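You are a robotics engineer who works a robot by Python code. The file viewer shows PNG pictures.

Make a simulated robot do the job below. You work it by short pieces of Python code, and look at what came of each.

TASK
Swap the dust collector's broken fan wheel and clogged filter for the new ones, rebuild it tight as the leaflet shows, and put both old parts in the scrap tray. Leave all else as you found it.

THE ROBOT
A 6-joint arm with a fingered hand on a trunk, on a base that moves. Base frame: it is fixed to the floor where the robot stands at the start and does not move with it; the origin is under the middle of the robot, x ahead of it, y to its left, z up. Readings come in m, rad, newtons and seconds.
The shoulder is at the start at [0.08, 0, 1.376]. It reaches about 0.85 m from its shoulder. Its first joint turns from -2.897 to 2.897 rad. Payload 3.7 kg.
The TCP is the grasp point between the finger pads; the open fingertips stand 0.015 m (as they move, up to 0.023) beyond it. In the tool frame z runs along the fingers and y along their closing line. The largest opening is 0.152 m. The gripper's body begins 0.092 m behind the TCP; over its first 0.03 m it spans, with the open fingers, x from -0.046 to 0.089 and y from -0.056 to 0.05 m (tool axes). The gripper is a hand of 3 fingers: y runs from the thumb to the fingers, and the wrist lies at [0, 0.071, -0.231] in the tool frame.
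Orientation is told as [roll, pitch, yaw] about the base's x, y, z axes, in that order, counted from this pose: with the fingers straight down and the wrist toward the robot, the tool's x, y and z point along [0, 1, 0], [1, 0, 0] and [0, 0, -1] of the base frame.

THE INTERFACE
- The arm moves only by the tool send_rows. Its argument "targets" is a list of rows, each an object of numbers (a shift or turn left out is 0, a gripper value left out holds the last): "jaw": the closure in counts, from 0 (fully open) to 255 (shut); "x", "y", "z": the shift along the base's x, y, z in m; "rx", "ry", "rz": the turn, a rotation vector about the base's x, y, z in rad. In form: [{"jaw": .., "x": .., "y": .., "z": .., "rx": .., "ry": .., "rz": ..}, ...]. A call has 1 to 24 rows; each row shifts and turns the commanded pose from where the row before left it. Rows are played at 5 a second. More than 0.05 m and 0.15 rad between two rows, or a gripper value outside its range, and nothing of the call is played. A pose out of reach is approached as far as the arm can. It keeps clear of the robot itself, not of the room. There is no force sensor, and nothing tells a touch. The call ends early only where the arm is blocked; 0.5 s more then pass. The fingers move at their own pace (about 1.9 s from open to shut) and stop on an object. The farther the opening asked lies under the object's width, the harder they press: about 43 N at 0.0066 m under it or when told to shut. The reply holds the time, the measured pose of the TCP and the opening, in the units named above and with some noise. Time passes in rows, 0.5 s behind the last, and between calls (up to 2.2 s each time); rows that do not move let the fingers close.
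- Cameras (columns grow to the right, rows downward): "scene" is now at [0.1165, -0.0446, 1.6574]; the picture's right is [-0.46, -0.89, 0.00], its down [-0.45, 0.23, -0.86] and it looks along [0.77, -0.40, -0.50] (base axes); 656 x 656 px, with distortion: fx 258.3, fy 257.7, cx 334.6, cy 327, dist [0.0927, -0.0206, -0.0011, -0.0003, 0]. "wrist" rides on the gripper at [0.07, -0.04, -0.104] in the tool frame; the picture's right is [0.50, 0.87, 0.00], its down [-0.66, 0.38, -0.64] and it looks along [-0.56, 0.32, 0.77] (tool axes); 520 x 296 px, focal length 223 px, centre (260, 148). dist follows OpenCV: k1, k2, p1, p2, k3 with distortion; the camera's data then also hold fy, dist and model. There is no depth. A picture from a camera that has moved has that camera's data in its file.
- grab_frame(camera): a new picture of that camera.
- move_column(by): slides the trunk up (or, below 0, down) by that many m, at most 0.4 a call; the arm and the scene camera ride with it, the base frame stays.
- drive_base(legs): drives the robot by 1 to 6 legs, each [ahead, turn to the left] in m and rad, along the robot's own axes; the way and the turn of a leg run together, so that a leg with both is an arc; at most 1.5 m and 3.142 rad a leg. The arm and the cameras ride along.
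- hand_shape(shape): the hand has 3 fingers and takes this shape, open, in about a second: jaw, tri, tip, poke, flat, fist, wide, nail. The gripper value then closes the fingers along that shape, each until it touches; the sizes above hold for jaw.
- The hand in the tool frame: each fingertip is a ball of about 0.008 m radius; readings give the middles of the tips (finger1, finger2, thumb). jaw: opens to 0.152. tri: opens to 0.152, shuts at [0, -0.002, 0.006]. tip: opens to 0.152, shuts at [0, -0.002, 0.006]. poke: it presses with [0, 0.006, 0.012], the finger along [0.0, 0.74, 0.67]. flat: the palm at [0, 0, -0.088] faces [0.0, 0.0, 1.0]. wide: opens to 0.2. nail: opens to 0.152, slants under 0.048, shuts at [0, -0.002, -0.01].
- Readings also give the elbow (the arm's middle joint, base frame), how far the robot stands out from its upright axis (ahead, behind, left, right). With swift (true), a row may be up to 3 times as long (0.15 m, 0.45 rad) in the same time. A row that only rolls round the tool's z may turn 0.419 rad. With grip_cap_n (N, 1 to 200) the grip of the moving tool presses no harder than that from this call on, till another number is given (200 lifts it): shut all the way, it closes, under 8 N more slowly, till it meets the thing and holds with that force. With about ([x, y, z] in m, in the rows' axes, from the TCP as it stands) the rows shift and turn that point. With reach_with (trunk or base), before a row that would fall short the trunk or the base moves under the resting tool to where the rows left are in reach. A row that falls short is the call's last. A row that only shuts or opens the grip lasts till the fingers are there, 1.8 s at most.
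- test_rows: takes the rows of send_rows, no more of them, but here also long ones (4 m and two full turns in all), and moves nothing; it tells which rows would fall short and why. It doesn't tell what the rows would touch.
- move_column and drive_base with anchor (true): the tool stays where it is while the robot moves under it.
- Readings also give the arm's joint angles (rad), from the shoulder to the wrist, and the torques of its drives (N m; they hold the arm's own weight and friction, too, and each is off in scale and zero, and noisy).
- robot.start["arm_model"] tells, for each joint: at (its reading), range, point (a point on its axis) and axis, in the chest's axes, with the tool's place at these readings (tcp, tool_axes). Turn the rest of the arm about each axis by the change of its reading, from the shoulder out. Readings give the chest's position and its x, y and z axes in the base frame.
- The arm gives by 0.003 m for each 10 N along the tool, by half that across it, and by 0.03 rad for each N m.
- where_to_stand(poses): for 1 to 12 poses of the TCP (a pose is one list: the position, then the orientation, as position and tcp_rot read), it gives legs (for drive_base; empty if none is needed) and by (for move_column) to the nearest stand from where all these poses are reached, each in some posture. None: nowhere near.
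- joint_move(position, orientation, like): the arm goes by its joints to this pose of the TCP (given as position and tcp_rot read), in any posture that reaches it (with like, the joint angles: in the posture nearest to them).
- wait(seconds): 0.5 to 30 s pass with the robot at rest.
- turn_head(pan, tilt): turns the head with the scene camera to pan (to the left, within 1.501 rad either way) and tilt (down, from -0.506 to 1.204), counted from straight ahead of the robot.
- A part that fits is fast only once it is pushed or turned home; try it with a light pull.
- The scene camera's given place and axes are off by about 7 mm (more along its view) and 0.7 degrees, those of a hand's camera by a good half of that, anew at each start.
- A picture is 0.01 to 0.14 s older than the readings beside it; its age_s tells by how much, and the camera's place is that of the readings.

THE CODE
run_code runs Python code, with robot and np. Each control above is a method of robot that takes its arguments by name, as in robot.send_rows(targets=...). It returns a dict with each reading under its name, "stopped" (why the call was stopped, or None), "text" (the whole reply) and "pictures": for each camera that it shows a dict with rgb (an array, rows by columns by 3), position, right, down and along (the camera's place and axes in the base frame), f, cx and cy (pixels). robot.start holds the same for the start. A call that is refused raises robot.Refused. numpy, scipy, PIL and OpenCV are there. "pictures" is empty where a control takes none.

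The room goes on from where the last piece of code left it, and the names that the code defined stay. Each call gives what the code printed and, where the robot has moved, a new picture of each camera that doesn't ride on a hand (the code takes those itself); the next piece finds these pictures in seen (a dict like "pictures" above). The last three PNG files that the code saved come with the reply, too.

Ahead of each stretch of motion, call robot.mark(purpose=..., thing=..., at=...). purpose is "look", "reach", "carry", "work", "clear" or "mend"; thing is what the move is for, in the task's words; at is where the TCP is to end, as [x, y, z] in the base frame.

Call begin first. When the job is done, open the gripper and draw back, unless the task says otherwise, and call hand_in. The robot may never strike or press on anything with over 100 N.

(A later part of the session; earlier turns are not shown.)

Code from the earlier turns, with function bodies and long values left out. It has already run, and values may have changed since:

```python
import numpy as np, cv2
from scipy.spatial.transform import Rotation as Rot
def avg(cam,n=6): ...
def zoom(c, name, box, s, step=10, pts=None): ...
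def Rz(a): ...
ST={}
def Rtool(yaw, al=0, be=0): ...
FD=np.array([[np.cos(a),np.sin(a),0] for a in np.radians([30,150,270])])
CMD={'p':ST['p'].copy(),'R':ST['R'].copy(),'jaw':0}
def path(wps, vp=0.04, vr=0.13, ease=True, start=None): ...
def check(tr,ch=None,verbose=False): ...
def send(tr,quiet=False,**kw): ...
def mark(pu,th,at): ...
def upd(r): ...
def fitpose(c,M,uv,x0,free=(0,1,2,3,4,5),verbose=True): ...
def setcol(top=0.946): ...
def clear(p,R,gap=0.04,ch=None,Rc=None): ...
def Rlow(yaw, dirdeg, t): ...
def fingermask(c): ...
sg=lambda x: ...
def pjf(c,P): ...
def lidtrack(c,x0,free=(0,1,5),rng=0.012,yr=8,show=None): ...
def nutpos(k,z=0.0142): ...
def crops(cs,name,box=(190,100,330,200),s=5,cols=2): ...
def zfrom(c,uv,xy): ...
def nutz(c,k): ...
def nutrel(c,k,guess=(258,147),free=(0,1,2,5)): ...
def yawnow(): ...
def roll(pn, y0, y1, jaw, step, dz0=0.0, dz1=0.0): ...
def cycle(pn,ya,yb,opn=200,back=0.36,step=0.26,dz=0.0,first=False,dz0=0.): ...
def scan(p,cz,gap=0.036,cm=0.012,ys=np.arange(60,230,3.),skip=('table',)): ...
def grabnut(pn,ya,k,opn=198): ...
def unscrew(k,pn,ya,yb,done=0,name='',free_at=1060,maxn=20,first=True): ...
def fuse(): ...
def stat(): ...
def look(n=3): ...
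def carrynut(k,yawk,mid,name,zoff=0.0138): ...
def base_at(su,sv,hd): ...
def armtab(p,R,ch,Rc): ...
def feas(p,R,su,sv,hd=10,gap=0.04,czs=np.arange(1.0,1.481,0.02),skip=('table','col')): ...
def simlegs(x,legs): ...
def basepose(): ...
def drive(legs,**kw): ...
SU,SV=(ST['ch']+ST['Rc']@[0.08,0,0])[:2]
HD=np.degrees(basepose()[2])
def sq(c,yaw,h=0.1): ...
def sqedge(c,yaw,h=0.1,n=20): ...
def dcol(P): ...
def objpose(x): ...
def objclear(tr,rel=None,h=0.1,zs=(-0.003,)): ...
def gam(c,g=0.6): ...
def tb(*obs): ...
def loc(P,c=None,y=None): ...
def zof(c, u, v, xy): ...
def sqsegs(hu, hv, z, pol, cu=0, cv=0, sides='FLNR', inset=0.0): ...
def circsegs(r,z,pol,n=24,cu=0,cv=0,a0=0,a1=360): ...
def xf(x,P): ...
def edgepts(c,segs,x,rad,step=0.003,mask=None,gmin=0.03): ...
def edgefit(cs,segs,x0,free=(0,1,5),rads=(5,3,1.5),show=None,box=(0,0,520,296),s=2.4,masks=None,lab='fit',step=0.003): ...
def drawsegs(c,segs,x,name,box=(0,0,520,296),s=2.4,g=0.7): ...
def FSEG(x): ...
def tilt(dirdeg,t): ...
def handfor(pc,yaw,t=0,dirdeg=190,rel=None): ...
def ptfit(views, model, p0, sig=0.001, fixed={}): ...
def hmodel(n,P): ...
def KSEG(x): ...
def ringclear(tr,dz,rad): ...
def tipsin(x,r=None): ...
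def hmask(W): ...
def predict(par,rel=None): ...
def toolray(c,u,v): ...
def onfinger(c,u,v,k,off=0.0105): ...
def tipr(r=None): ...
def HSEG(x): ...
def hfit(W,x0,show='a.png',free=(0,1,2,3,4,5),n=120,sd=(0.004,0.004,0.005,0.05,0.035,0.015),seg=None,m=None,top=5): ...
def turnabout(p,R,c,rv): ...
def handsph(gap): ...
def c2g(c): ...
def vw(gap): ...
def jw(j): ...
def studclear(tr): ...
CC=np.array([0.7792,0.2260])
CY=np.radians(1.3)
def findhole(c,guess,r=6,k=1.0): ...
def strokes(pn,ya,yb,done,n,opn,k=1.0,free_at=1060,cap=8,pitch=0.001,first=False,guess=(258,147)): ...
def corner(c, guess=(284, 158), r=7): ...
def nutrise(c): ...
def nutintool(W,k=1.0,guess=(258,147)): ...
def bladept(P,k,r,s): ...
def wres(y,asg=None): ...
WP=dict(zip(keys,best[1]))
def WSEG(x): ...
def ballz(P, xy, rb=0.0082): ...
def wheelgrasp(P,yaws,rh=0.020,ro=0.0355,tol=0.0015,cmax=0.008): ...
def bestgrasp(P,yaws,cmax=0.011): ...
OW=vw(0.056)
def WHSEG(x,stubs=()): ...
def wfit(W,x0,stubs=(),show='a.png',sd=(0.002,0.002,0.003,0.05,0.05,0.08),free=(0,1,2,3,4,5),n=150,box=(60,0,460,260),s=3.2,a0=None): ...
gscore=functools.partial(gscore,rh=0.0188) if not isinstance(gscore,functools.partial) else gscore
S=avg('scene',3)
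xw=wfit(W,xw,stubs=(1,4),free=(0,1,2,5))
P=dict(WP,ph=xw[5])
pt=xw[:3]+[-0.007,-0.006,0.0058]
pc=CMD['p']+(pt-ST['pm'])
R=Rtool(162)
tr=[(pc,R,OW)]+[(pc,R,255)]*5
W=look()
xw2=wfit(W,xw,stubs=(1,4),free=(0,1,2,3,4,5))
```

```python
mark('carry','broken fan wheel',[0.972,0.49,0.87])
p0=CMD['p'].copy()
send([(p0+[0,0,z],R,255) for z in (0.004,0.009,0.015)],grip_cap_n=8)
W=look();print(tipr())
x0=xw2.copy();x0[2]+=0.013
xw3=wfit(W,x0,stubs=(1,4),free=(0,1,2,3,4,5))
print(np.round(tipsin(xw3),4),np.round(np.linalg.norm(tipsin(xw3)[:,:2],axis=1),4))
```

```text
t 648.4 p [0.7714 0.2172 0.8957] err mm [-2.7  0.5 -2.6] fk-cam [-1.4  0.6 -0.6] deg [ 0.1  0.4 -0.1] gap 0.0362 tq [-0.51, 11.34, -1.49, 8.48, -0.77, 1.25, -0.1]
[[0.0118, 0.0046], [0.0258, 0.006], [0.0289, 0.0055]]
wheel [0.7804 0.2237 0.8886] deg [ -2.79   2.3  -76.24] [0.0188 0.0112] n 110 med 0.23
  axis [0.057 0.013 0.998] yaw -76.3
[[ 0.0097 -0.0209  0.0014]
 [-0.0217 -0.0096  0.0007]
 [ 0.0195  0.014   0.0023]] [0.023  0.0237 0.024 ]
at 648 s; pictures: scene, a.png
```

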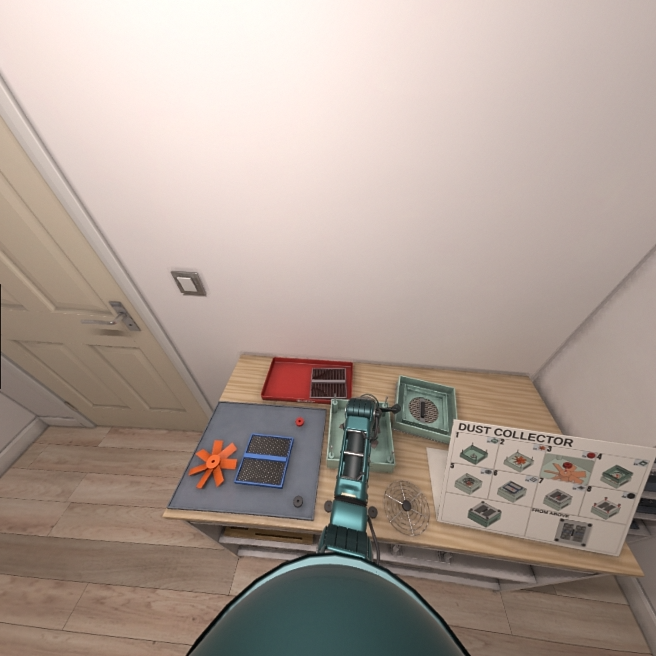

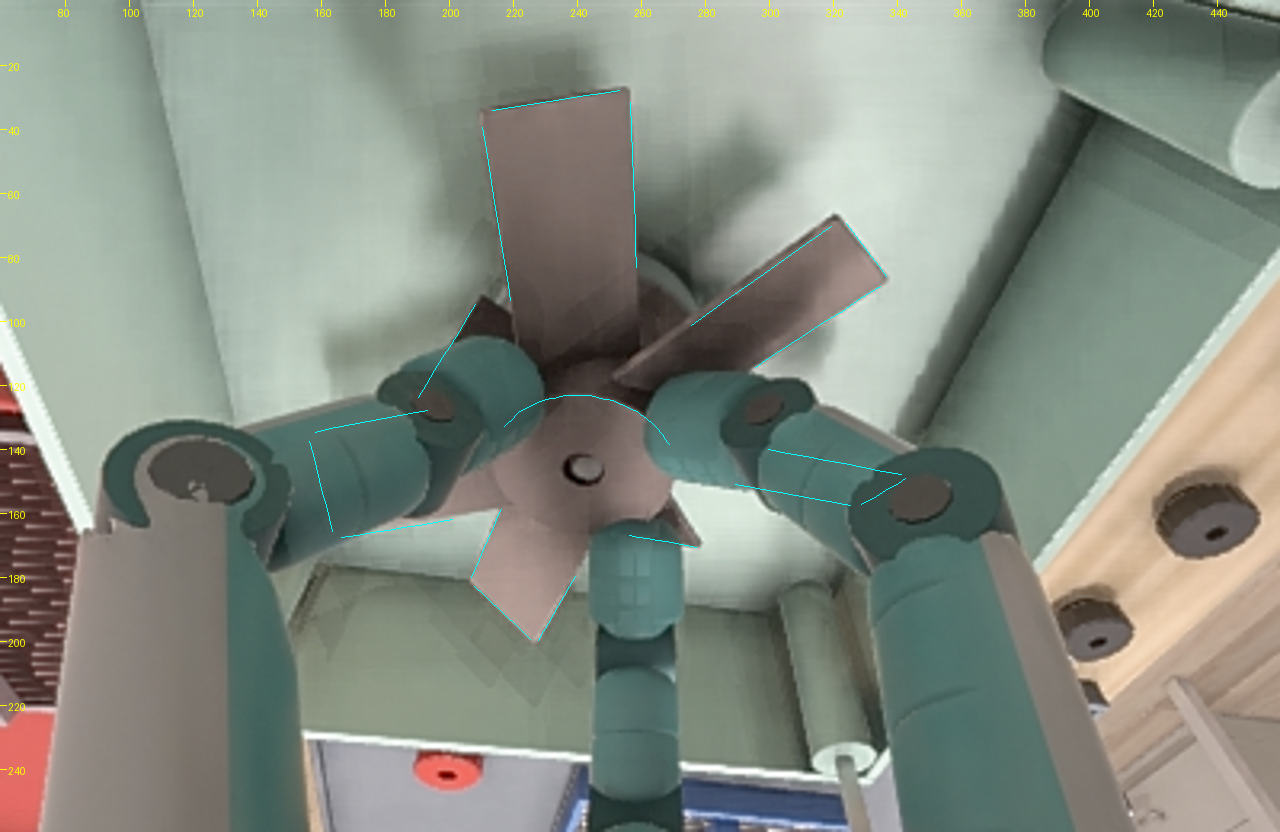

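```python
upd(robot.wait(seconds=0.5));W=look();print(tipr())
xw4=wfit(W,xw3,stubs=(1,4),free=(0,1,2,3,4,5))
print(np.round(tipsin(xw4),4),np.round(np.linalg.norm(tipsin(xw4)[:,:2],axis=1),4))
for yaw,t in ((180,8),(170,8),(180,5),(180,12),(160,8)):
    print(yaw,t,feas([0.965,0.49,0.868],Rlow(yaw,195,t),SU,SV,HD,skip=('table','col','tN','tF','tL','tR')),feas([0.965,0.49,1.0],Rlow(yaw,195,t),SU,SV,HD))
```

```text
[[0.0118, 0.0046], [0.0258, 0.006], [0.0289, 0.0055]]
wheel [0.7804 0.2237 0.8887] deg [ -2.8    2.3  -76.25] [0.0188 0.0112] n 110 med 0.23
  axis [0.057 0.013 0.998] yaw -76.3
[[ 0.0097 -0.0209  0.0014]
 [-0.0217 -0.0096  0.0006]
 [ 0.0195  0.014   0.0023]] [0.0231 0.0237 0.024 ]
180 8 1.00-1.28 1.02-1.40
170 8 1.00-1.26 1.04-1.40
180 5 1.00-1.24 1.06-1.38
180 12 1.08-1.30 1.00-1.44
160 8 1.00-1.24 1.08-1.36
at 649 s; pictures: scene, a.png
```

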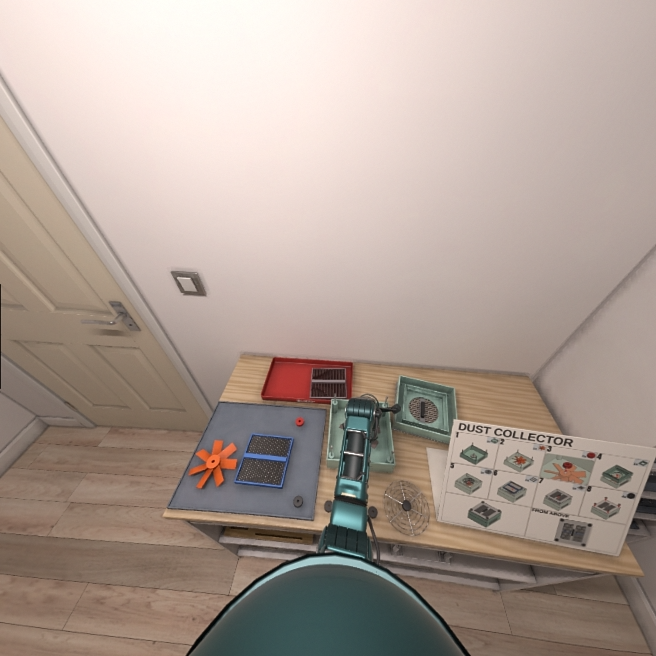

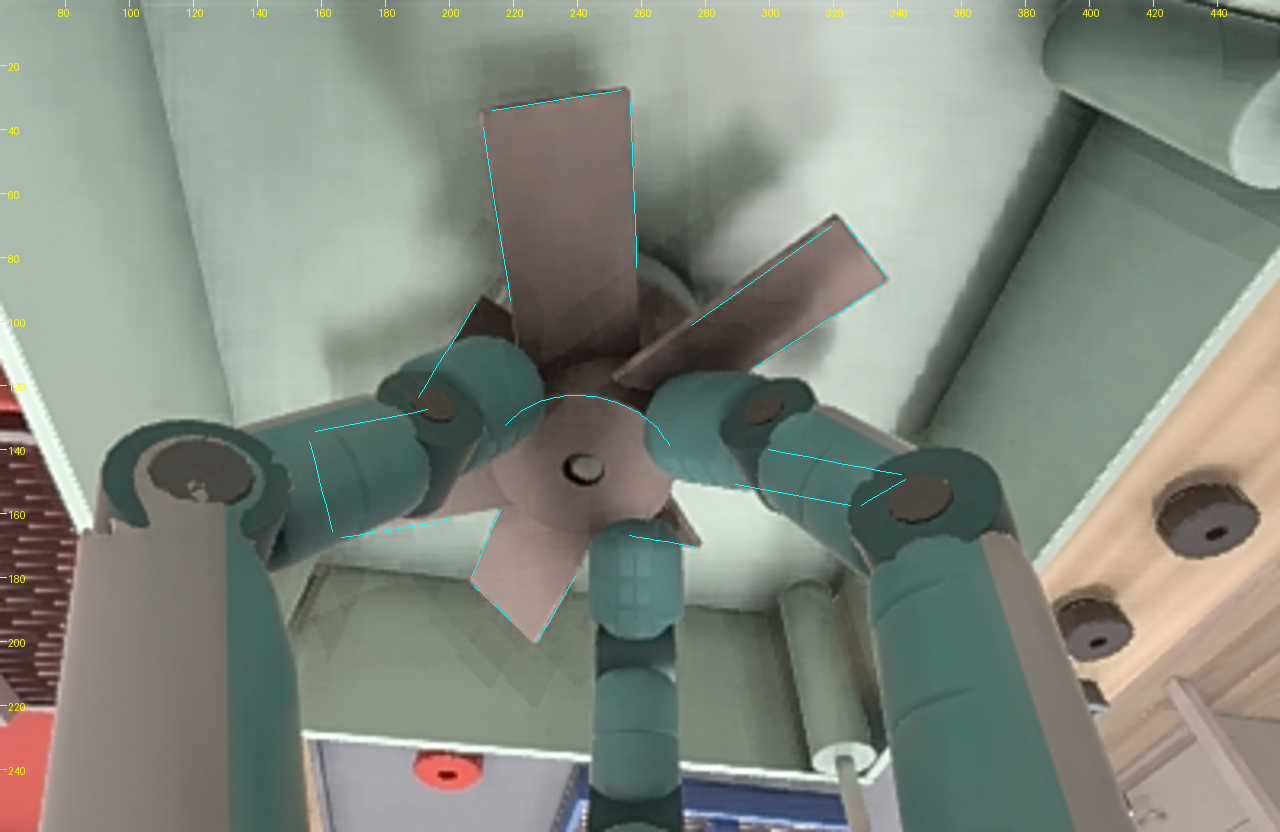

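```python
REL=(ST['R'].T@(xw4[:3]-ST['pm']),ST['R'].T@Rot.from_rotvec(xw4[3:6]).as_matrix())
print(REL[0])
p0=CMD['p'].copy();ax=np.array([0.05,0.012,1.0])
RT=Rlow(180,200,5)
wc=np.array([0.970,0.505,1.085]);pT=wc-RT@REL[0];print(pT,(RT@REL[1])[:,2])
tr=[(p0+ax*z,R,255) for z in (0.007,0.016,0.027)]
tr+=path([(p0+ax*0.027+[0,0,0.065],R,255),([0.785,0.25,1.035],Rtool(163),255),([0.87,0.39,1.08],Rlow(171,200,3),255),(pT,RT,255)],vp=[0.028,0.035,0.04,0.04],start=tr[-1])
check(tr,verbose=True);ringclear(tr,0.03,0.078)
for cz in (1.2,1.22,1.24,1.26,1.3):
    print(cz,[scan([0.78,0.2245,z],cz) for z in (0.885,0.93,1.0)],scan([0.67,0.675,0.87],cz),scan([0.67,0.675,1.0],cz))
```

```text
[-0.00901914 -0.00666375  0.0070968 ]
[0.96278845 0.49578147 1.09125518] [-3.87147246e-02  1.04580571e-04  9.99250008e-01]
0 [0.774 0.217 0.905] [ 0.14  0.22  1.53 -0.16 -1.07 -2.89] 0.4864 {'armleaf': 0.198, 'handleaf': 0.117, 'wall': 0.272, 'table': 0.056, 'col': 0.031, 'armcol': 0.21, 'tN': 0.104, 'tF': 0.268, 'tR': 0.103, 'tL': 0.353, 'hous': 0.1}
1 [0.775 0.217 0.914] [ 0.14  0.22  1.56 -0.16 -1.1  -2.9 ] 0.481 {'armleaf': 0.2, 'handleaf': 0.118, 'wall': 0.272, 'table': 0.065, 'col': 0.04, 'armcol': 0.216, 'tN': 0.108, 'tF': 0.27, 'tR': 0.108, 'tL': 0.355, 'hous': 0.103}
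2 [0.775 0.217 0.925] [ 0.14  0.23  1.6  -0.16 -1.14 -2.91] 0.4746 {'armleaf': 0.202, 'handleaf': 0.119, 'wall': 0.271, 'table': 0.076, 'col': 0.051, 'armcol': 0.222, 'tN': 0.114, 'tF': 0.274, 'tR': 0.114, 'tL': 0.357, 'hous': 0.108}
3 [0.775 0.217 0.939] [ 0.14  0.23  1.64 -0.15 -1.19 -2.91] 0.4663 {'armleaf': 0.206, 'handleaf': 0.12, 'wall': 0.271, 'table': 0.09, 'col': 0.065, 'armcol': 0.23, 'tN': 0.123, 'tF': 0.279, 'tR': 0.123, 'tL': 0.362, 'hous': 0.114}
4 [0.775 0.217 0.966] [ 0.14  0.25  1.72 -0.15 -1.29 -2.93] 0.4504 {'armleaf': 0.216, 'handleaf': 0.121, 'wall': 0.271, 'table': 0.117, 'col': 0.092, 'armcol': 0.243, 'tN': 0.143, 'tF': 0.291, 'tR': 0.142, 'tL': 0.371, 'hous': 0.131}
5 [0.776 0.217 0.994] [ 0.14  0.28  1.79 -0.14 -1.38 -2.94] 0.4358 {'armleaf': 0.227, 'handleaf': 0.123, 'wall': 0.271, 'table': 0.144, 'col': 0.119, 'armcol': 0.25, 'tN': 0.162, 'tF': 0.304, 'tR': 0.162, 'tL': 0.382, 'hous': 0.148}
6 [0.781 0.236 1.023] [ 0.09  0.32  1.85 -0.17 -1.49 -2.93] 0.4245 {'armleaf': 0.25, 'handleaf': 0.148, 'wall': 0.266, 'table': 0.174, 'col': 0.149, 'armcol': 0.252, 'tN': 0.18, 'tF': 0.312, 'tR': 0.18, 'tL': 0.378, 'hous': 0.182}
7 [0.79  0.262 1.042] [ 0.03  0.37  1.85 -0.19 -1.54 -2.9 ] 0.4229 {'armleaf': 0.271, 'handleaf': 0.18, 'wall': 0.257, 'table': 0.193, 'col': 0.168, 'armcol': 0.249, 'tN': 0.19, 'tF': 0.313, 'tR': 0.19, 'tL': 0.364, 'hous': 0.213}
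8 [0.806 0.292 1.056] [-0.04  0.42  1.82 -0.21 -1.55 -2.87] 0.4306 {'armleaf': 0.289, 'handleaf': 0.217, 'wall': 0.241, 'table': 0.206, 'col': 0.181, 'armcol': 0.248, 'tN': 0.196, 'tF': 0.31, 'tR': 0.198, 'tL': 0.343, 'hous': 0.243}
9 [0.826 0.327 1.067] [-0.11  0.49  1.74 -0.23 -1.54 -2.84] 0.4469 {'armleaf': 0.306, 'handleaf': 0.259, 'wall': 0.22, 'table': 0.217, 'col': 0.192, 'armcol': 0.25, 'tN': 0.2, 'tF': 0.301, 'tR': 0.209, 'tL': 0.32, 'hous': 0.274}
10 [0.85  0.361 1.075] [-0.17  0.56  1.63 -0.25 -1.5  -2.8 ] 0.4689 {'armleaf': 0.32, 'handleaf': 0.302, 'wall': 0.197, 'table': 0.225, 'col': 0.202, 'armcol': 0.256, 'tN': 0.204, 'tF': 0.292, 'tR': 0.224, 'tL': 0.298, 'hous': 0.304}
11 [0.873 0.394 1.081] [-0.22  0.64  1.5  -0.27 -1.44 -2.77] 0.4928 {'armleaf': 0.331, 'handleaf': 0.343, 'wall': 0.175, 'table': 0.231, 'col': 0.214, 'armcol': 0.267, 'tN': 0.208, 'tF': 0.282, 'tR': 0.241, 'tL': 0.279, 'hous': 0.333}
12 [0.896 0.424 1.085] [-0.26  0.73  1.34 -0.27 -1.36 -2.75] 0.5185 {'armleaf': 0.343, 'handleaf': 0.382, 'wall': 0.151, 'table': 0.235, 'col': 0.228, 'armcol': 0.282, 'tN': 0.211, 'tF': 0.271, 'tR': 0.26, 'tL': 0.264, 'hous': 0.359}
13 [0.922 0.453 1.089] [-0.3   0.83  1.14 -0.27 -1.25 -2.73] 0.5469 {'armleaf': 0.359, 'handleaf': 0.422, 'wall': 0.125, 'table': 0.239, 'col': 0.247, 'armcol': 0.305, 'tN': 0.216, 'tF': 0.259, 'tR': 0.28, 'tL': 0.251, 'hous': 0.385}
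14 [0.949 0.482 1.091] [-0.32  0.96  0.87 -0.28 -1.1  -2.71] 0.5777 {'armleaf': 0.383, 'handleaf': 0.463, 'wall': 0.096, 'table': 0.241, 'col': 0.267, 'armcol': 0.34, 'tN': 0.223, 'tF': 0.247, 'tR': 0.299, 'tL': 0.24, 'hous': 0.409}
15 [0.963 0.496 1.091] [-0.33  1.06  0.66 -0.29 -0.99 -2.68] 0.5939 {'armleaf': 0.399, 'handleaf': 0.483, 'wall': 0.08, 'table': 0.241, 'col': 0.277, 'armcol': 0.368, 'tN': 0.227, 'tF': 0.241, 'tR': 0.308, 'tL': 0.235, 'hous': 0.421}
rows 16 bad [] d 0.423..0.594 maxdq 0.28 {'armleaf': (0.198, 0), 'handleaf': (0.117, 0), 'wall': (0.08, 15), 'table': (0.056, 0), 'col': (0.031, 0), 'armcol': (0.21, 0), 'tN': (0.104, 0), 'tF': (0.241, 15), 'tR': (0.103, 0), 'tL': (0.235, 15), 'hous': (0.1, 0)}
obj {'leaf': (0.138, 0), 'col': (0.015, 0), 'wall': (0.057, 15), 'low': (0.875, 0), 'tN': (0.045, 0), 'tF': (0.211, 15), 'tR': (0.045, 0), 'tL': (0.203, 15), 'hous': (0.04, 0)}
1.2 [[], [], []] [[150, 216]] [[192, 213]]
1.22 [[], [[138, 156], [192, 210]], []] [[144, 219]] [[183, 213]]
1.24 [[], [[126, 159], [189, 222]], []] [[138, 219]] [[174, 213]]
1.26 [[], [[117, 159], [189, 228]], []] [[132, 219]] [[168, 216]]
1.3 [[], [[105, 162], [186, 228]], [[132, 156], [189, 216]]] [[111, 219]] [[156, 216]]
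at 649 s; pictures: none, as the robot has not moved
```

```python
send(tr[:5],grip_cap_n=8)
W=look();print(tipr())
x0=predict(xw4[6:]);print(np.round(x0,4))
xw5=wfit(W,x0,stubs=(1,4),free=(0,1,2,3,4,5))
T=tipsin(xw5);print(np.round(T,4))
if T[:,2].max()<0.0045 and np.linalg.norm(T[:,:2],axis=1).min()>0.0205:
    send(tr[5:],grip_cap_n=8);W=look();print(tipr());zoom(gam(W),'b.png',(0,0,520,296),2.4,20)
```

```text
t 650.4 p [0.7739 0.217  0.9666] err mm [-1.6  0.   0.2] fk-cam [-1.6  0.1 -0.9] deg [ 0.2  0.3 -0.2] gap 0.019 tq [-1.43, 9.78, -1.74, 6.32, -0.28, 0.64, 0.07]
[[0.0057, 0.0062], [0.0171, 0.0064], [0.0239, 0.0059]]
[ 0.783   0.2235  0.9594 -0.0469  0.0389 -1.3328  0.0188  0.0112]
wheel [0.7805 0.2297 0.9554] deg [ -2.19  -0.62 -84.49] [0.0188 0.0112] n 55 med 0.29
  axis [0.016 0.032 0.999] yaw -84.5
[[ 0.015  -0.0128  0.0043]
 [-0.0049 -0.0094  0.0048]
 [ 0.0218  0.0139  0.0047]]
at 650 s; pictures: scene, a.png
```

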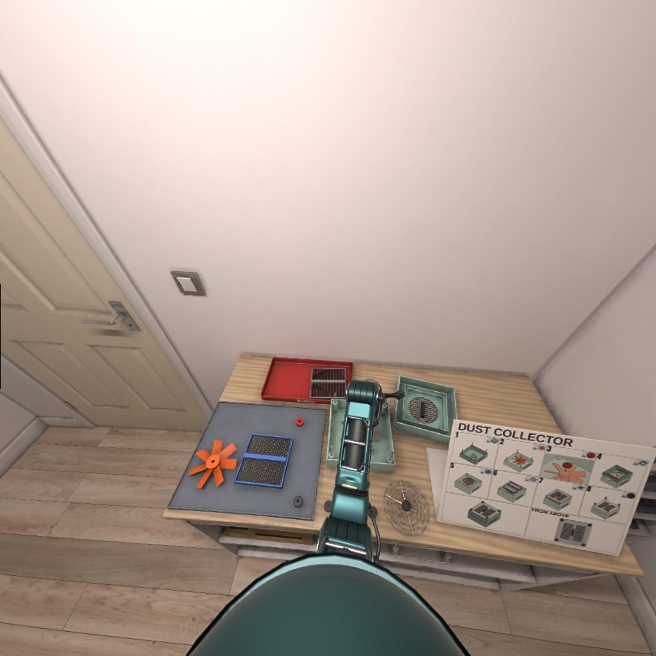

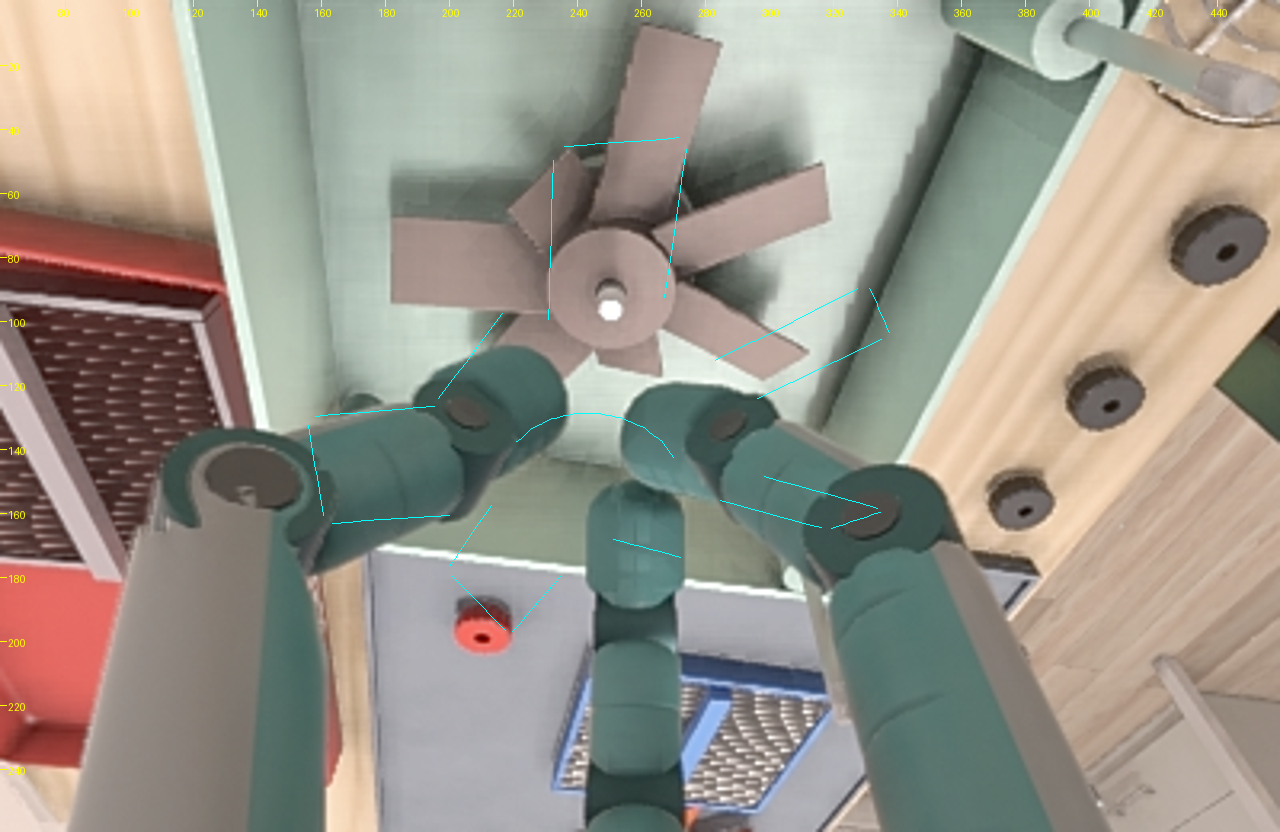

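```python
best=None
for ph in np.radians([-105,-100,-95,-90]):
    x0=xw.copy();x0[5]=ph
    y=wfit(W,x0,stubs=(1,4),free=(0,1,2,5),n=60,show=None)
xo=y
xo=wfit(W,xo,stubs=(1,4),free=(0,1,2,5),n=60,box=(120,0,380,160),s=4.8)
def endgrasp(ph,yaw,c,stubs=(),rb=0.0075,r1=0.0667,wt=0.0109):
    # c: hand axis relative to the wheel's centre. Per finger: radius at contact, blade, place along its end
    out=[]
    for a in np.radians([yaw+60,yaw-60,yaw+180]):
        d=np.array([np.cos(a),np.sin(a)]);b=None
        for k in range(7):
            if k in stubs: continue
            e=np.array([np.cos(ph+k*2*np.pi/7),np.sin(ph+k*2*np.pi/7)]);n=np.array([-e[1],e[0]])
            if d@e<0.8: continue
            r=(r1+rb-c@e)/(d@e);s=(c+r*d)@n
            if abs(s)<wt and (b is None or r>b[0]): b=(r,k,s,np.degrees(np.arccos(d@e)))
        if b is None: return None
        out.append(b)
    return out
def inbox(p,R,gap,zw=0.898):
    H=handsph(gap);P=H[:,:3]@R.T+p;L=(P-np.r_[CC,0])@Rz(CY);e=np.abs(np.abs(L[:,:2]).max(1)-0.098)
    m=(np.hypot(e,np.maximum(0,P[:,2]-zw))-H[:,3]-0.002).min()
    for s in sq(CC,np.degrees(CY),0.087):
        dd=np.linalg.norm(P[:,:2]-s[:2],axis=1)
        m=min(m,(np.hypot(np.maximum(0,dd-0.012),np.maximum(0,P[:,2]-zw))-H[:,3]).min(),(np.hypot(dd,np.maximum(0,P[:,2]-0.955))-H[:,3]-0.004).min())
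    return m
res=[]
for yaw in range(76,165,2):
    for dx in np.arange(-0.03,0.0301,0.002):
        for dy in np.arange(-0.03,0.0301,0.002):
            c=np.array([dx,dy]);g=endgrasp(xo[5],yaw,c,(1,4))
            if g is None: continue
            sm=max(abs(q[2]) for q in g)
            if sm>0.0075: continue
            ro=max(q[0] for q in g)+0.005
            cl=inbox(np.r_[xo[:2]+c,0.862],Rtool(yaw),2*(ro-0.008))
            res.append((min(cl,0.004)+ (0.0109-sm)*0.7,yaw,np.round(c,3),round(cl,4),round(sm,4),[(round(q[0],4),q[1],round(q[2],4),round(q[3])) for q in g]))
res.sort(key=lambda t:-t[0])
seenY=set()
for r in res:
    if r[1] in seenY: continue
    seenY.add(r[1]);print(r[1:])
print(CC,np.degrees(CY))
```

```text
wheel [0.7797 0.2232 0.8765] deg [  0.     0.   -95.07] [0.0188 0.0112] n 173 med 0.25
  axis [ 0. -0.  1.] yaw -95.1
wheel [0.7797 0.2232 0.8766] deg [  0.     0.   -95.08] [0.0188 0.0112] n 174 med 0.23
  axis [ 0. -0.  1.] yaw -95.1
wheel [0.7797 0.2232 0.8765] deg [  0.     0.   -95.07] [0.0188 0.0112] n 173 med 0.25
  axis [ 0. -0.  1.] yaw -95.1
wheel [0.7797 0.2232 0.8765] deg [  0.     0.   -95.07] [0.0188 0.0112] n 173 med 0.25
  axis [ 0. -0.  1.] yaw -95.1
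wheel [0.7797 0.2232 0.8765] deg [  0.     0.   -95.08] [0.0188 0.0112] n 174 med 0.24
  axis [ 0. -0.  1.] yaw -95.1
(86, array([ 0.   , -0.028]), np.float64(0.0005), np.float64(0.0033), [(np.float64(0.0862), 5, np.float64(0.0028), 16), (np.float64(0.0821), 2, np.float64(-0.0021), 18), (np.float64(0.0463), 0, np.float64(0.0033), 1)])
(84, array([-0.006, -0.028]), np.float64(0.001), np.float64(0.0042), [(np.float64(0.0811), 5, np.float64(0.0033), 18), (np.float64(0.0874), 2, np.float64(-0.0025), 16), (np.float64(0.0458), 0, np.float64(-0.0042), 1)])
(88, array([ 0.002, -0.028]), np.float64(0.0017), np.float64(0.007), [(np.float64(0.0873), 5, np.float64(0.0048), 14), (np.float64(0.081), 2, np.float64(-0.0), 20), (np.float64(0.0466), 0, np.float64(0.007), 3)])
(82, array([-0.006, -0.028]), np.float64(-0.0), np.float64(0.0058), [(np.float64(0.0821), 5, np.float64(0.0003), 20), (np.float64(0.0866), 2, np.float64(-0.0057), 14), (np.float64(0.0458), 0, np.float64(-0.0058), 3)])
(104, array([-0.03 ,  0.006]), np.float64(-0.003), np.float64(0.0059), [(np.float64(0.0438), 5, np.float64(0.005), 2), (np.float64(0.0875), 3, np.float64(0.0059), 15), (np.float64(0.082), 0, np.float64(-0.0036), 19)])
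(102, array([-0.03 ,  0.006]), np.float64(-0.0033), np.float64(0.0066), [(np.float64(0.0438), 5, np.float64(0.0035), 0), (np.float64(0.0884), 3, np.float64(0.0027), 17), (np.float64(0.0811), 0, np.float64(-0.0066), 17)])
(90, array([ 0.   , -0.026]), np.float64(-0.0029), np.float64(0.0072), [(np.float64(0.0841), 5, np.float64(0.0072), 12), (np.float64(0.084), 2, np.float64(0.006), 22), (np.float64(0.0485), 0, np.float64(0.0066), 5)])
(100, array([-0.028,  0.014]), np.float64(-0.0059), np.float64(0.0063), [(np.float64(0.0433), 5, np.float64(-0.0063), 2), (np.float64(0.081), 3, np.float64(0.0046), 19), (np.float64(0.0887), 0, np.float64(-0.0061), 15)])
(80, array([-0.004, -0.024]), np.float64(-0.0066), np.float64(0.0075), [(np.float64(0.0839), 5, np.float64(-0.0075), 22), (np.float64(0.0833), 2, np.float64(-0.0056), 12), (np.float64(0.0501), 0, np.float64(-0.0062), 5)])
(106, array([-0.024,  0.01 ]), np.float64(-0.0074), np.float64(0.0075), [(np.float64(0.0484), 5, np.float64(0.0012), 4), (np.float64(0.08), 3, np.float64(0.0075), 13), (np.float64(0.0879), 0, np.float64(0.0068), 21)])
(98, array([-0.024,  0.01 ]), np.float64(-0.0107), np.float64(0.0057), [(np.float64(0.0484), 5, np.float64(-0.0056), 4), (np.float64(0.0836), 3, np.float64(-0.0045), 21), (np.float64(0.0842), 0, np.float64(-0.0057), 13)])
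[0.7792 0.226 ] 1.3
at 650 s; pictures: a.png
```

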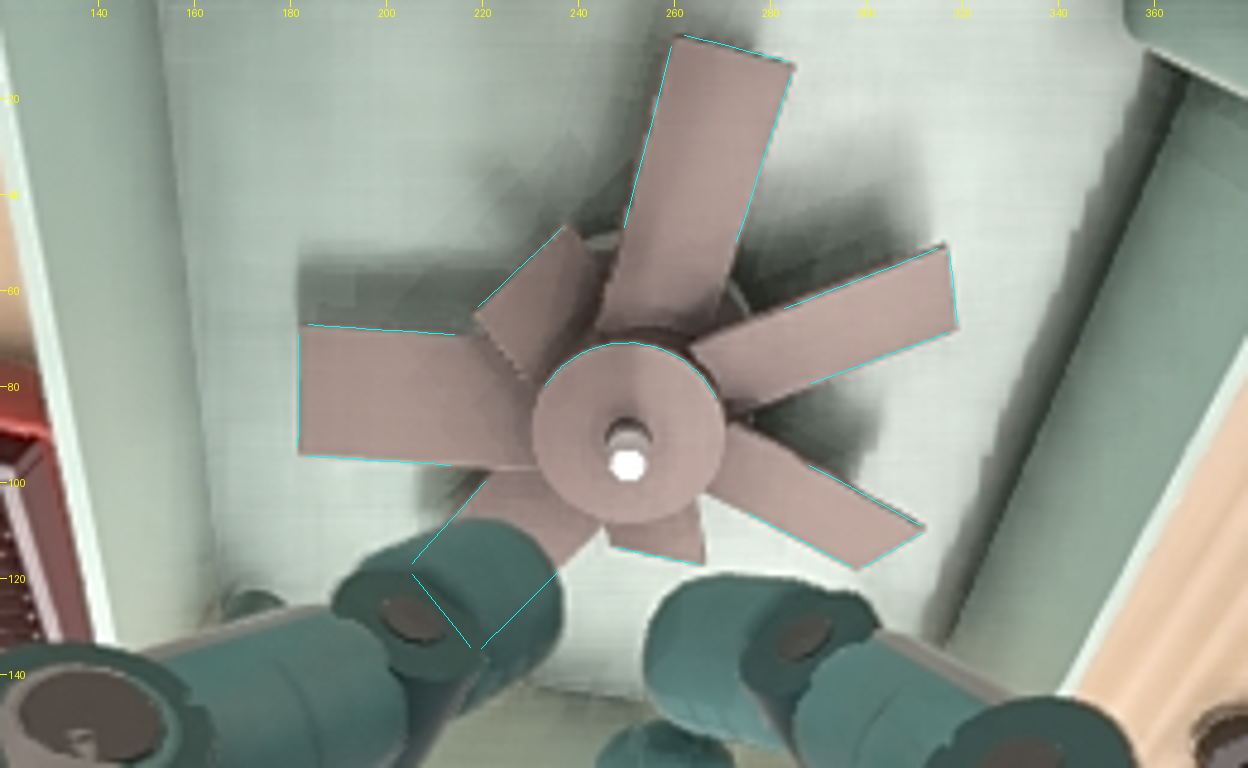

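```python
def endgrasp(ph,yaw,c,stubs=(),rb=0.0075,r1=0.0667,wt=0.0109,rs=0.0348):
    out=[]
    for a in np.radians([yaw+60,yaw-60,yaw+180]):
        d=np.array([np.cos(a),np.sin(a)]);b=None
        for k in range(7):
            e=np.array([np.cos(ph+k*2*np.pi/7),np.sin(ph+k*2*np.pi/7)]);n=np.array([-e[1],e[0]])
            if d@e<0.8: continue
            r=((rs if k in stubs else r1)+rb-c@e)/(d@e);s=(c+r*d)@n
            if abs(s)<wt and (b is None or r>b[0]): b=(r,k,s,np.degrees(np.arccos(d@e)))
        if b is None: return None
        out.append(b)
    return out
def wheelpts(x,stubs=()):
    P=dict(WP,u=0,v=0,zc=-x[7],ph=0);Q=[];K=[]
    for k in range(7):
        for r in np.linspace(0.018,WP['rs'] if k in stubs else WP['r1'],26):
            for s in np.linspace(-1,1,13): Q.append(bladept(P,k,r,s));K.append(k)
    return xf(x,np.array(Q)),np.array(K)
def fingerpts(r):
    X=[.008,.021,.03,.061,.084,.093,.1088]
    zt=np.interp(r,X,[.006,.006,.006,.009,.006,0,-.0095]);rd=np.interp(r,X,[.0266,.0396,.0464,.067,.081,.0897,.0987]);zd=np.interp(r,X,[-.0097,-.0102,-.0106,-.0132,-.0188,-.0242,-.0312])
    t=np.linspace(0,1,9);return np.c_[r+(rd-r)*t,zt+(zd-zt)*t]
def closeon(p,R,x,stubs=(),r0=0.07,rad=0.0088):
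    Q,K=wheelpts(x,stubs);Ro=Rot.from_rotvec(x[3:6]).as_matrix();out=[]
    for i,d in enumerate(FD):
        first=None
        for r in np.arange(r0,0.02,-0.0005):
            F=fingerpts(r);P=(F[:,:1]*d+F[:,1:]*[0,0,1])@R.T+p;D=np.linalg.norm(P[:,None]-Q[None],axis=2);j=np.unravel_index(D.argmin(),D.shape)
            if first is None: first=D.min()-rad
            if D.min()<rad:
                q=(Q[j[1]]-x[:3])@Ro@Rz(K[j[1]]*2*np.pi/7);n=(Q[j[1]]-P[j[0]])/D.min()
                out.append(dict(r=round(r,4),k=int(K[j[1]]),at=np.round(q[:2],4).tolist(),link=int(j[0]),up=round(float(np.degrees(np.arcsin(n[2])))),off=round(float(np.degrees(np.arccos(-n@(R@d))))),free=round(first,4)));break
        else: out.append(None)
    return out
for off in (0.010,0.0125,0.0143,0.017):
  for z in (0.866,0.869):
    a=np.radians(213.5);c=off*np.array([np.cos(a),np.sin(a)]);p=np.r_[xo[:2]+c,z]
    print(off,z,round(inbox(p,Rtool(153.5),2*(0.068-0.008)),4))
    for q in closeon(p,Rtool(153.5),xo,(1,4),0.068): print('   ',q)
print(tipr())
```

```text
0.01 0.866 0.0167
    {'r': np.float64(0.064), 'k': 6, 'at': [0.0667, -0.0018], 'link': 2, 'up': 8, 'off': 14, 'free': np.float64(0.0034)}
    {'r': np.float64(0.047), 'k': 4, 'at': [0.0348, -0.0054], 'link': 0, 'up': 24, 'off': 36, 'free': np.float64(0.0192)}
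    {'r': np.float64(0.044), 'k': 1, 'at': [0.0348, 0.0], 'link': 1, 'up': 30, 'off': 33, 'free': np.float64(0.0207)}
0.01 0.869 0.0167
    {'r': np.float64(0.0645), 'k': 6, 'at': [0.0667, -0.0018], 'link': 1, 'up': 6, 'off': 14, 'free': np.float64(0.003)}
    {'r': np.float64(0.0475), 'k': 4, 'at': [0.0348, -0.0054], 'link': 0, 'up': 4, 'off': 26, 'free': np.float64(0.0192)}
    {'r': np.float64(0.046), 'k': 1, 'at': [0.0348, 0.0018], 'link': 0, 'up': 35, 'off': 35, 'free': np.float64(0.0203)}
0.0125 0.866 0.0146
    {'r': np.float64(0.061), 'k': 6, 'at': [0.0667, -0.0018], 'link': 2, 'up': 11, 'off': 17, 'free': np.float64(0.0059)}
    {'r': np.float64(0.0465), 'k': 4, 'at': [0.0348, -0.0036], 'link': 0, 'up': 33, 'off': 46, 'free': np.float64(0.0187)}
    {'r': np.float64(0.0455), 'k': 1, 'at': [0.0348, 0.0], 'link': 1, 'up': 31, 'off': 31, 'free': np.float64(0.0199)}
0.0125 0.869 0.0146
    {'r': np.float64(0.062), 'k': 6, 'at': [0.0667, -0.0018], 'link': 1, 'up': 8, 'off': 15, 'free': np.float64(0.0055)}
    {'r': np.float64(0.048), 'k': 4, 'at': [0.0348, -0.0036], 'link': 0, 'up': 12, 'off': 31, 'free': np.float64(0.0186)}
    {'r': np.float64(0.047), 'k': 1, 'at': [0.0348, 0.0], 'link': 0, 'up': 28, 'off': 28, 'free': np.float64(0.0195)}
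0.0143 0.866 0.013
    {'r': np.float64(0.059), 'k': 6, 'at': [0.0667, -0.0018], 'link': 2, 'up': 10, 'off': 16, 'free': np.float64(0.0077)}
    {'r': np.float64(0.0465), 'k': 4, 'at': [0.0348, -0.0018], 'link': 1, 'up': 23, 'off': 37, 'free': np.float64(0.0184)}
    {'r': np.float64(0.0465), 'k': 1, 'at': [0.0348, -0.0036], 'link': 0, 'up': 33, 'off': 34, 'free': np.float64(0.0194)}
0.0143 0.869 0.013
    {'r': np.float64(0.06), 'k': 6, 'at': [0.0667, -0.0018], 'link': 1, 'up': 9, 'off': 15, 'free': np.float64(0.0073)}
    {'r': np.float64(0.048), 'k': 4, 'at': [0.0348, -0.0018], 'link': 0, 'up': 20, 'off': 35, 'free': np.float64(0.0182)}
    {'r': np.float64(0.048), 'k': 1, 'at': [0.0348, -0.0018], 'link': 0, 'up': 20, 'off': 20, 'free': np.float64(0.019)}
0.017 0.866 0.0108
    {'r': np.float64(0.056), 'k': 6, 'at': [0.0667, -0.0018], 'link': 1, 'up': 28, 'off': 32, 'free': np.float64(0.0103)}
    {'r': np.float64(0.0465), 'k': 4, 'at': [0.0348, 0.0], 'link': 1, 'up': 31, 'off': 46, 'free': np.float64(0.018)}
    {'r': np.float64(0.048), 'k': 1, 'at': [0.0348, -0.0054], 'link': 0, 'up': 25, 'off': 26, 'free': np.float64(0.0186)}
0.017 0.869 0.0108
    {'r': np.float64(0.057), 'k': 6, 'at': [0.0667, -0.0018], 'link': 0, 'up': 27, 'off': 30, 'free': np.float64(0.0099)}
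    {'r': np.float64(0.048), 'k': 4, 'at': [0.0348, 0.0], 'link': 0, 'up': 28, 'off': 44, 'free': np.float64(0.0177)}
    {'r': np.float64(0.049), 'k': 1, 'at': [0.0348, -0.0036], 'link': 0, 'up': 13, 'off': 15, 'free': np.float64(0.0182)}
[[0.0057, 0.0062], [0.0171, 0.0064], [0.0239, 0.0059]]
at 650 s; pictures: none, as the robot has not moved
```

```python
a=np.radians(213.5);pt=np.r_[xo[:2]+0.0145*np.array([np.cos(a),np.sin(a)]),0.868];R=Rtool(153.5);J=vw(0.12)
pc=pt+[0.001,-0.0003,0.0003]
mark('mend','broken fan wheel',pt)
tr=path([(pc+[0.002,0.001,0.085],Rtool(157),175),(pc+[0,0,0.06],R,J),(pc+[0,0,0.025],R,J),(pc,R,J)],vp=[0.02,0.015,0.02,0.014])
check(tr);print([ (round(t[0][2],3),round(t[2])) for t in tr])
send(tr,grip_cap_n=8)
W=look();print(tipr())
xo=wfit(W,xo,stubs=(1,4),free=(0,1,2,5),n=60)
for q in closeon(ST['pm'],ST['R'],xo,(1,4),0.068): print('   ',q)
```

```text
rows 8 bad [] d 0.451..0.509 maxdq 0.07 {'armleaf': (0.202, 6), 'handleaf': (0.107, 6), 'wall': (0.257, 3), 'table': (0.017, 7), 'col': (-0.008, 7), 'armcol': (0.181, 7), 'tN': (0.084, 7), 'tF': (0.245, 7), 'tR': (0.084, 6), 'tL': (0.32, 6), 'hous': (0.072, 7)}
[(np.float64(0.962), 225), (np.float64(0.952), 171), (np.float64(0.939), 120), (np.float64(0.923), 102), (np.float64(0.904), 102), (np.float64(0.887), 102), (np.float64(0.874), 102), (np.float64(0.868), 102)]
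t 652.6 p [0.7678 0.2145 0.8674] err mm [-0.8 -0.4 -0.9] fk-cam [-0.6  1.  -0.7] deg [ 0.   0.5 -0.3] gap 0.1176 tq [-1.09, 8.66, -1.77, 6.91, -0.35, 0.66, -0.02]
[[0.0672, 0.0059], [0.0672, 0.0057], [0.0682, 0.007]]
wheel [0.7795 0.2233 0.8762] deg [  0.     0.   -95.42] [0.0188 0.0112] n 207 med 0.22
  axis [ 0. -0.  1.] yaw -95.4
    {'r': np.float64(0.059), 'k': 6, 'at': [0.0667, 0.0], 'link': 1, 'up': 22, 'off': 24, 'free': np.float64(0.0078)}
    {'r': np.float64(0.0485), 'k': 4, 'at': [0.0348, -0.0018], 'link': 0, 'up': 29, 'off': 41, 'free': np.float64(0.0173)}
    {'r': np.float64(0.0465), 'k': 1, 'at': [0.0348, -0.0036], 'link': 0, 'up': 23, 'off': 23, 'free': np.float64(0.02)}
at 653 s; pictures: scene, a.png
```

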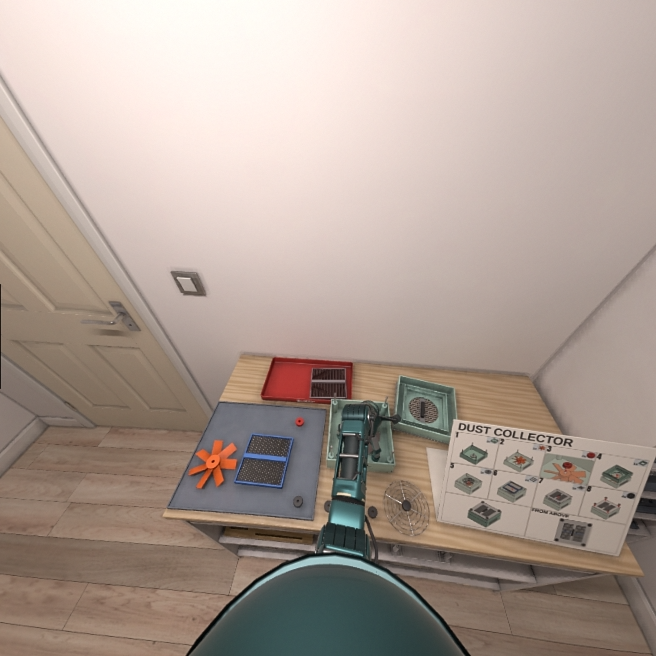

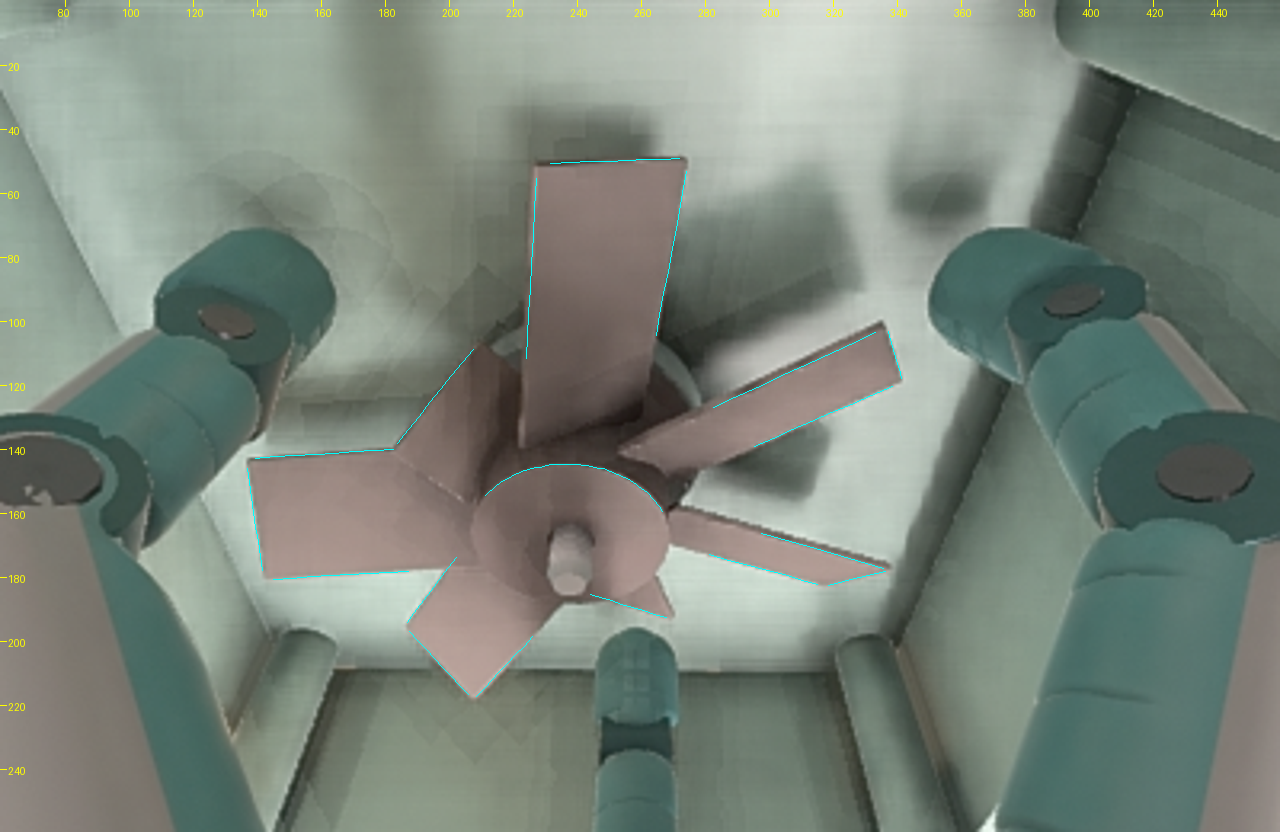

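```python
p0=CMD['p'].copy()
send([(p0,R,255)]*5,grip_cap_n=8)
W=look();print(tipr())
x1=wfit(W,xo,stubs=(1,4),n=60,show='b.png');T=tipsin(x1);print(np.round(T,4),np.round(np.linalg.norm(T[:,:2],axis=1),4))
rr=np.array(tipr())[:,0]
if rr[0]>0.052 and min(rr[1:])>0.038:
    mark('carry','broken fan wheel',[0.96,0.496,0.855])
    send([(p0+[0,0,z],R,255) for z in (0.004,0.010,0.017)],grip_cap_n=8)
    W=look();print(tipr());x0=x1.copy();x0[2]+=0.015
    x2=wfit(W,x0,stubs=(1,4),n=80);T=tipsin(x2);print(np.round(T,4),np.round(np.linalg.norm(T[:,:2],axis=1),4))
```

```text
t 656.2 p [0.7707 0.2137 0.8684] err mm [ 2.1 -1.2  0.1] fk-cam [ 1.1  0.1 -0.5] deg [ 0.1  0.4 -0.3] gap 0.0578 tq [-1.69, 7.75, -1.44, 6.1, -0.1, -0.07, -0.04]
[[0.0339, 0.0045], [0.0371, 0.0051], [0.0332, 0.0061]]
wheel [0.7765 0.2244 0.8596] deg [ -2.18  -0.5  -87.77] [0.0188 0.0112] n 74 med 0.26
  axis [0.018 0.03  0.999] yaw -87.8
[[ 0.0277 -0.0355  0.003 ]
 [-0.0266 -0.0076  0.0045]
 [ 0.026   0.023   0.0021]] [0.045  0.0276 0.0348]
at 656 s; pictures: scene, b.png
```

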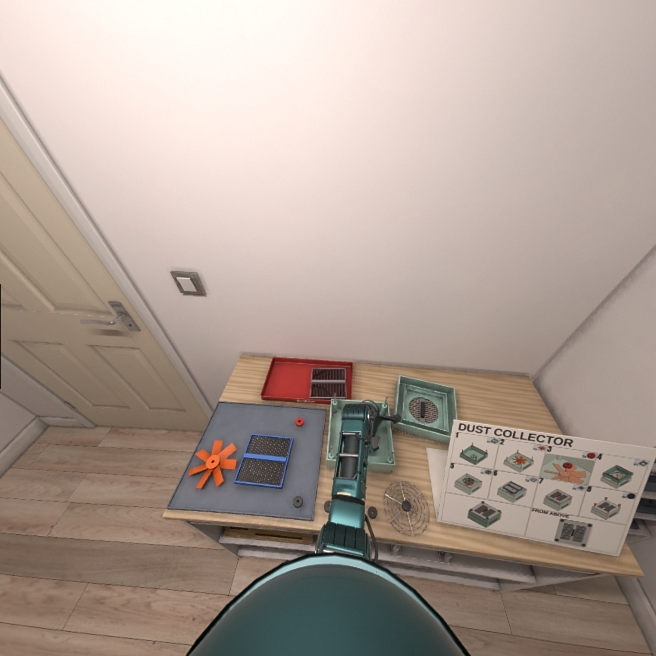

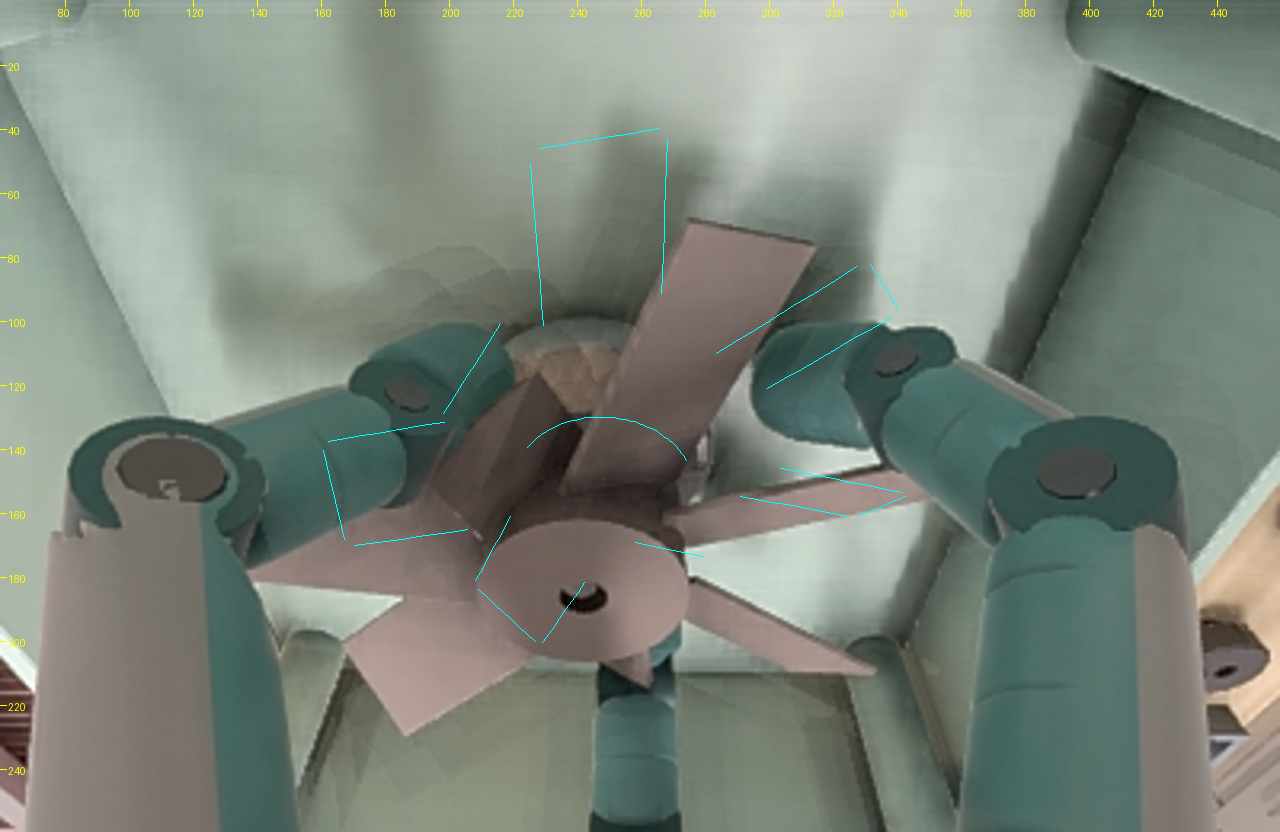

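```python
P1=dict(WP,u=0,v=0,zc=-0.0112,ph=0)
M=[[0,0,0],bladept(P1,0,WP['r1'],-1),bladept(P1,0,WP['r1'],1),bladept(P1,5,WP['r1'],-1),bladept(P1,5,WP['r1'],1),bladept(P1,3,WP['r1'],1),bladept(P1,3,WP['r1'],-1),bladept(P1,1,WP['rs'],-1),bladept(P1,1,WP['rs'],1)]
def px(x,y): return (60+x/3.2-0.5,y/3.2-0.5)
uv=[px(583,597),px(816,244),px(688,218),px(792,672),px(875,672),px(407,735),px(343,645),px(538,374),px(425,492)]
x0=xo[:6].copy();x0[2]+=0.015;x0[5]-=0.35
x1=fitpose(W,M,uv,x0);x1=np.r_[x1,xo[6:]]
x1=wfit(W,x1,stubs=(1,4),n=60,sd=(0.0005,0.0005,0.001,0.01,0.01,0.02));T=tipsin(x1);print(np.round(T,4),np.round(np.linalg.norm(T[:,:2],axis=1),4),np.degrees(np.arctan2(T[:,1],T[:,0])))
Q,K=wheelpts(x1,(1,4));Ro=Rot.from_rotvec(x1[3:6]).as_matrix()
for i,d in enumerate(FD):
    r=tipr()[i][0];F=fingerpts(r);F=np.vstack([F,F[-1]+np.linspace(0,1,6)[1:,None]*[0.011,-0.033]]);P=(F[:,:1]*d+F[:,1:]*[0,0,1])@ST['R'].T+ST['pm'];D=np.linalg.norm(P[:,None]-Q[None],axis=2)
    for k in range(7):
        Dk=D[:,K==k];j=np.unravel_index(Dk.argmin(),Dk.shape)
        if Dk.min()<0.016:
            qq=Q[K==k][j[1]];q=(qq-x1[:3])@Ro@Rz(k*2*np.pi/7);n=(qq-P[j[0]])/Dk.min();print(i,'blade',k,'dist %.4f'%Dk.min(),'link',j[0],'at',np.round(q[:2],4),'n',np.round(n,2))
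```

```text
pos [0.7789 0.2239 0.8906] deg [   1.59   -0.19 -109.87] res [ 0.9  0.8 -0.2  1.   0.8  2.   0.6 -1.2  0.8 -0.4  0.6  1.2  0.2  0.8
 -0.4  0.2 -2.9 -4.8]
wheel [0.7794 0.2226 0.8912] deg [   0.9     0.81 -110.22] [0.0188 0.0112] n 142 med 0.22
  axis [-0.004 -0.018  1.   ] yaw -110.2
[[ 0.0389 -0.0255 -0.0265]
 [-0.0219 -0.0204 -0.0282]
 [ 0.0151  0.028  -0.0288]] [0.0465 0.0299 0.0318] [ -33.26281545 -137.05619242   61.65260845]
0 blade 6 dist 0.0081 link 9 at [0.0609 0.0109] n [-0.36  0.93 -0.02]
1 blade 4 dist 0.0091 link 7 at [0.0348 0.0036] n [ 0.49 -0.65  0.58]
1 blade 5 dist 0.0119 link 2 at [ 0.0258 -0.0109] n [-0.39 -0.68  0.62]
2 blade 1 dist 0.0121 link 7 at [0.0348 0.0073] n [-0.72  0.34  0.61]
2 blade 2 dist 0.0133 link 3 at [ 0.0297 -0.0109] n [0.16 0.92 0.37]
at 656 s; pictures: a.png
```

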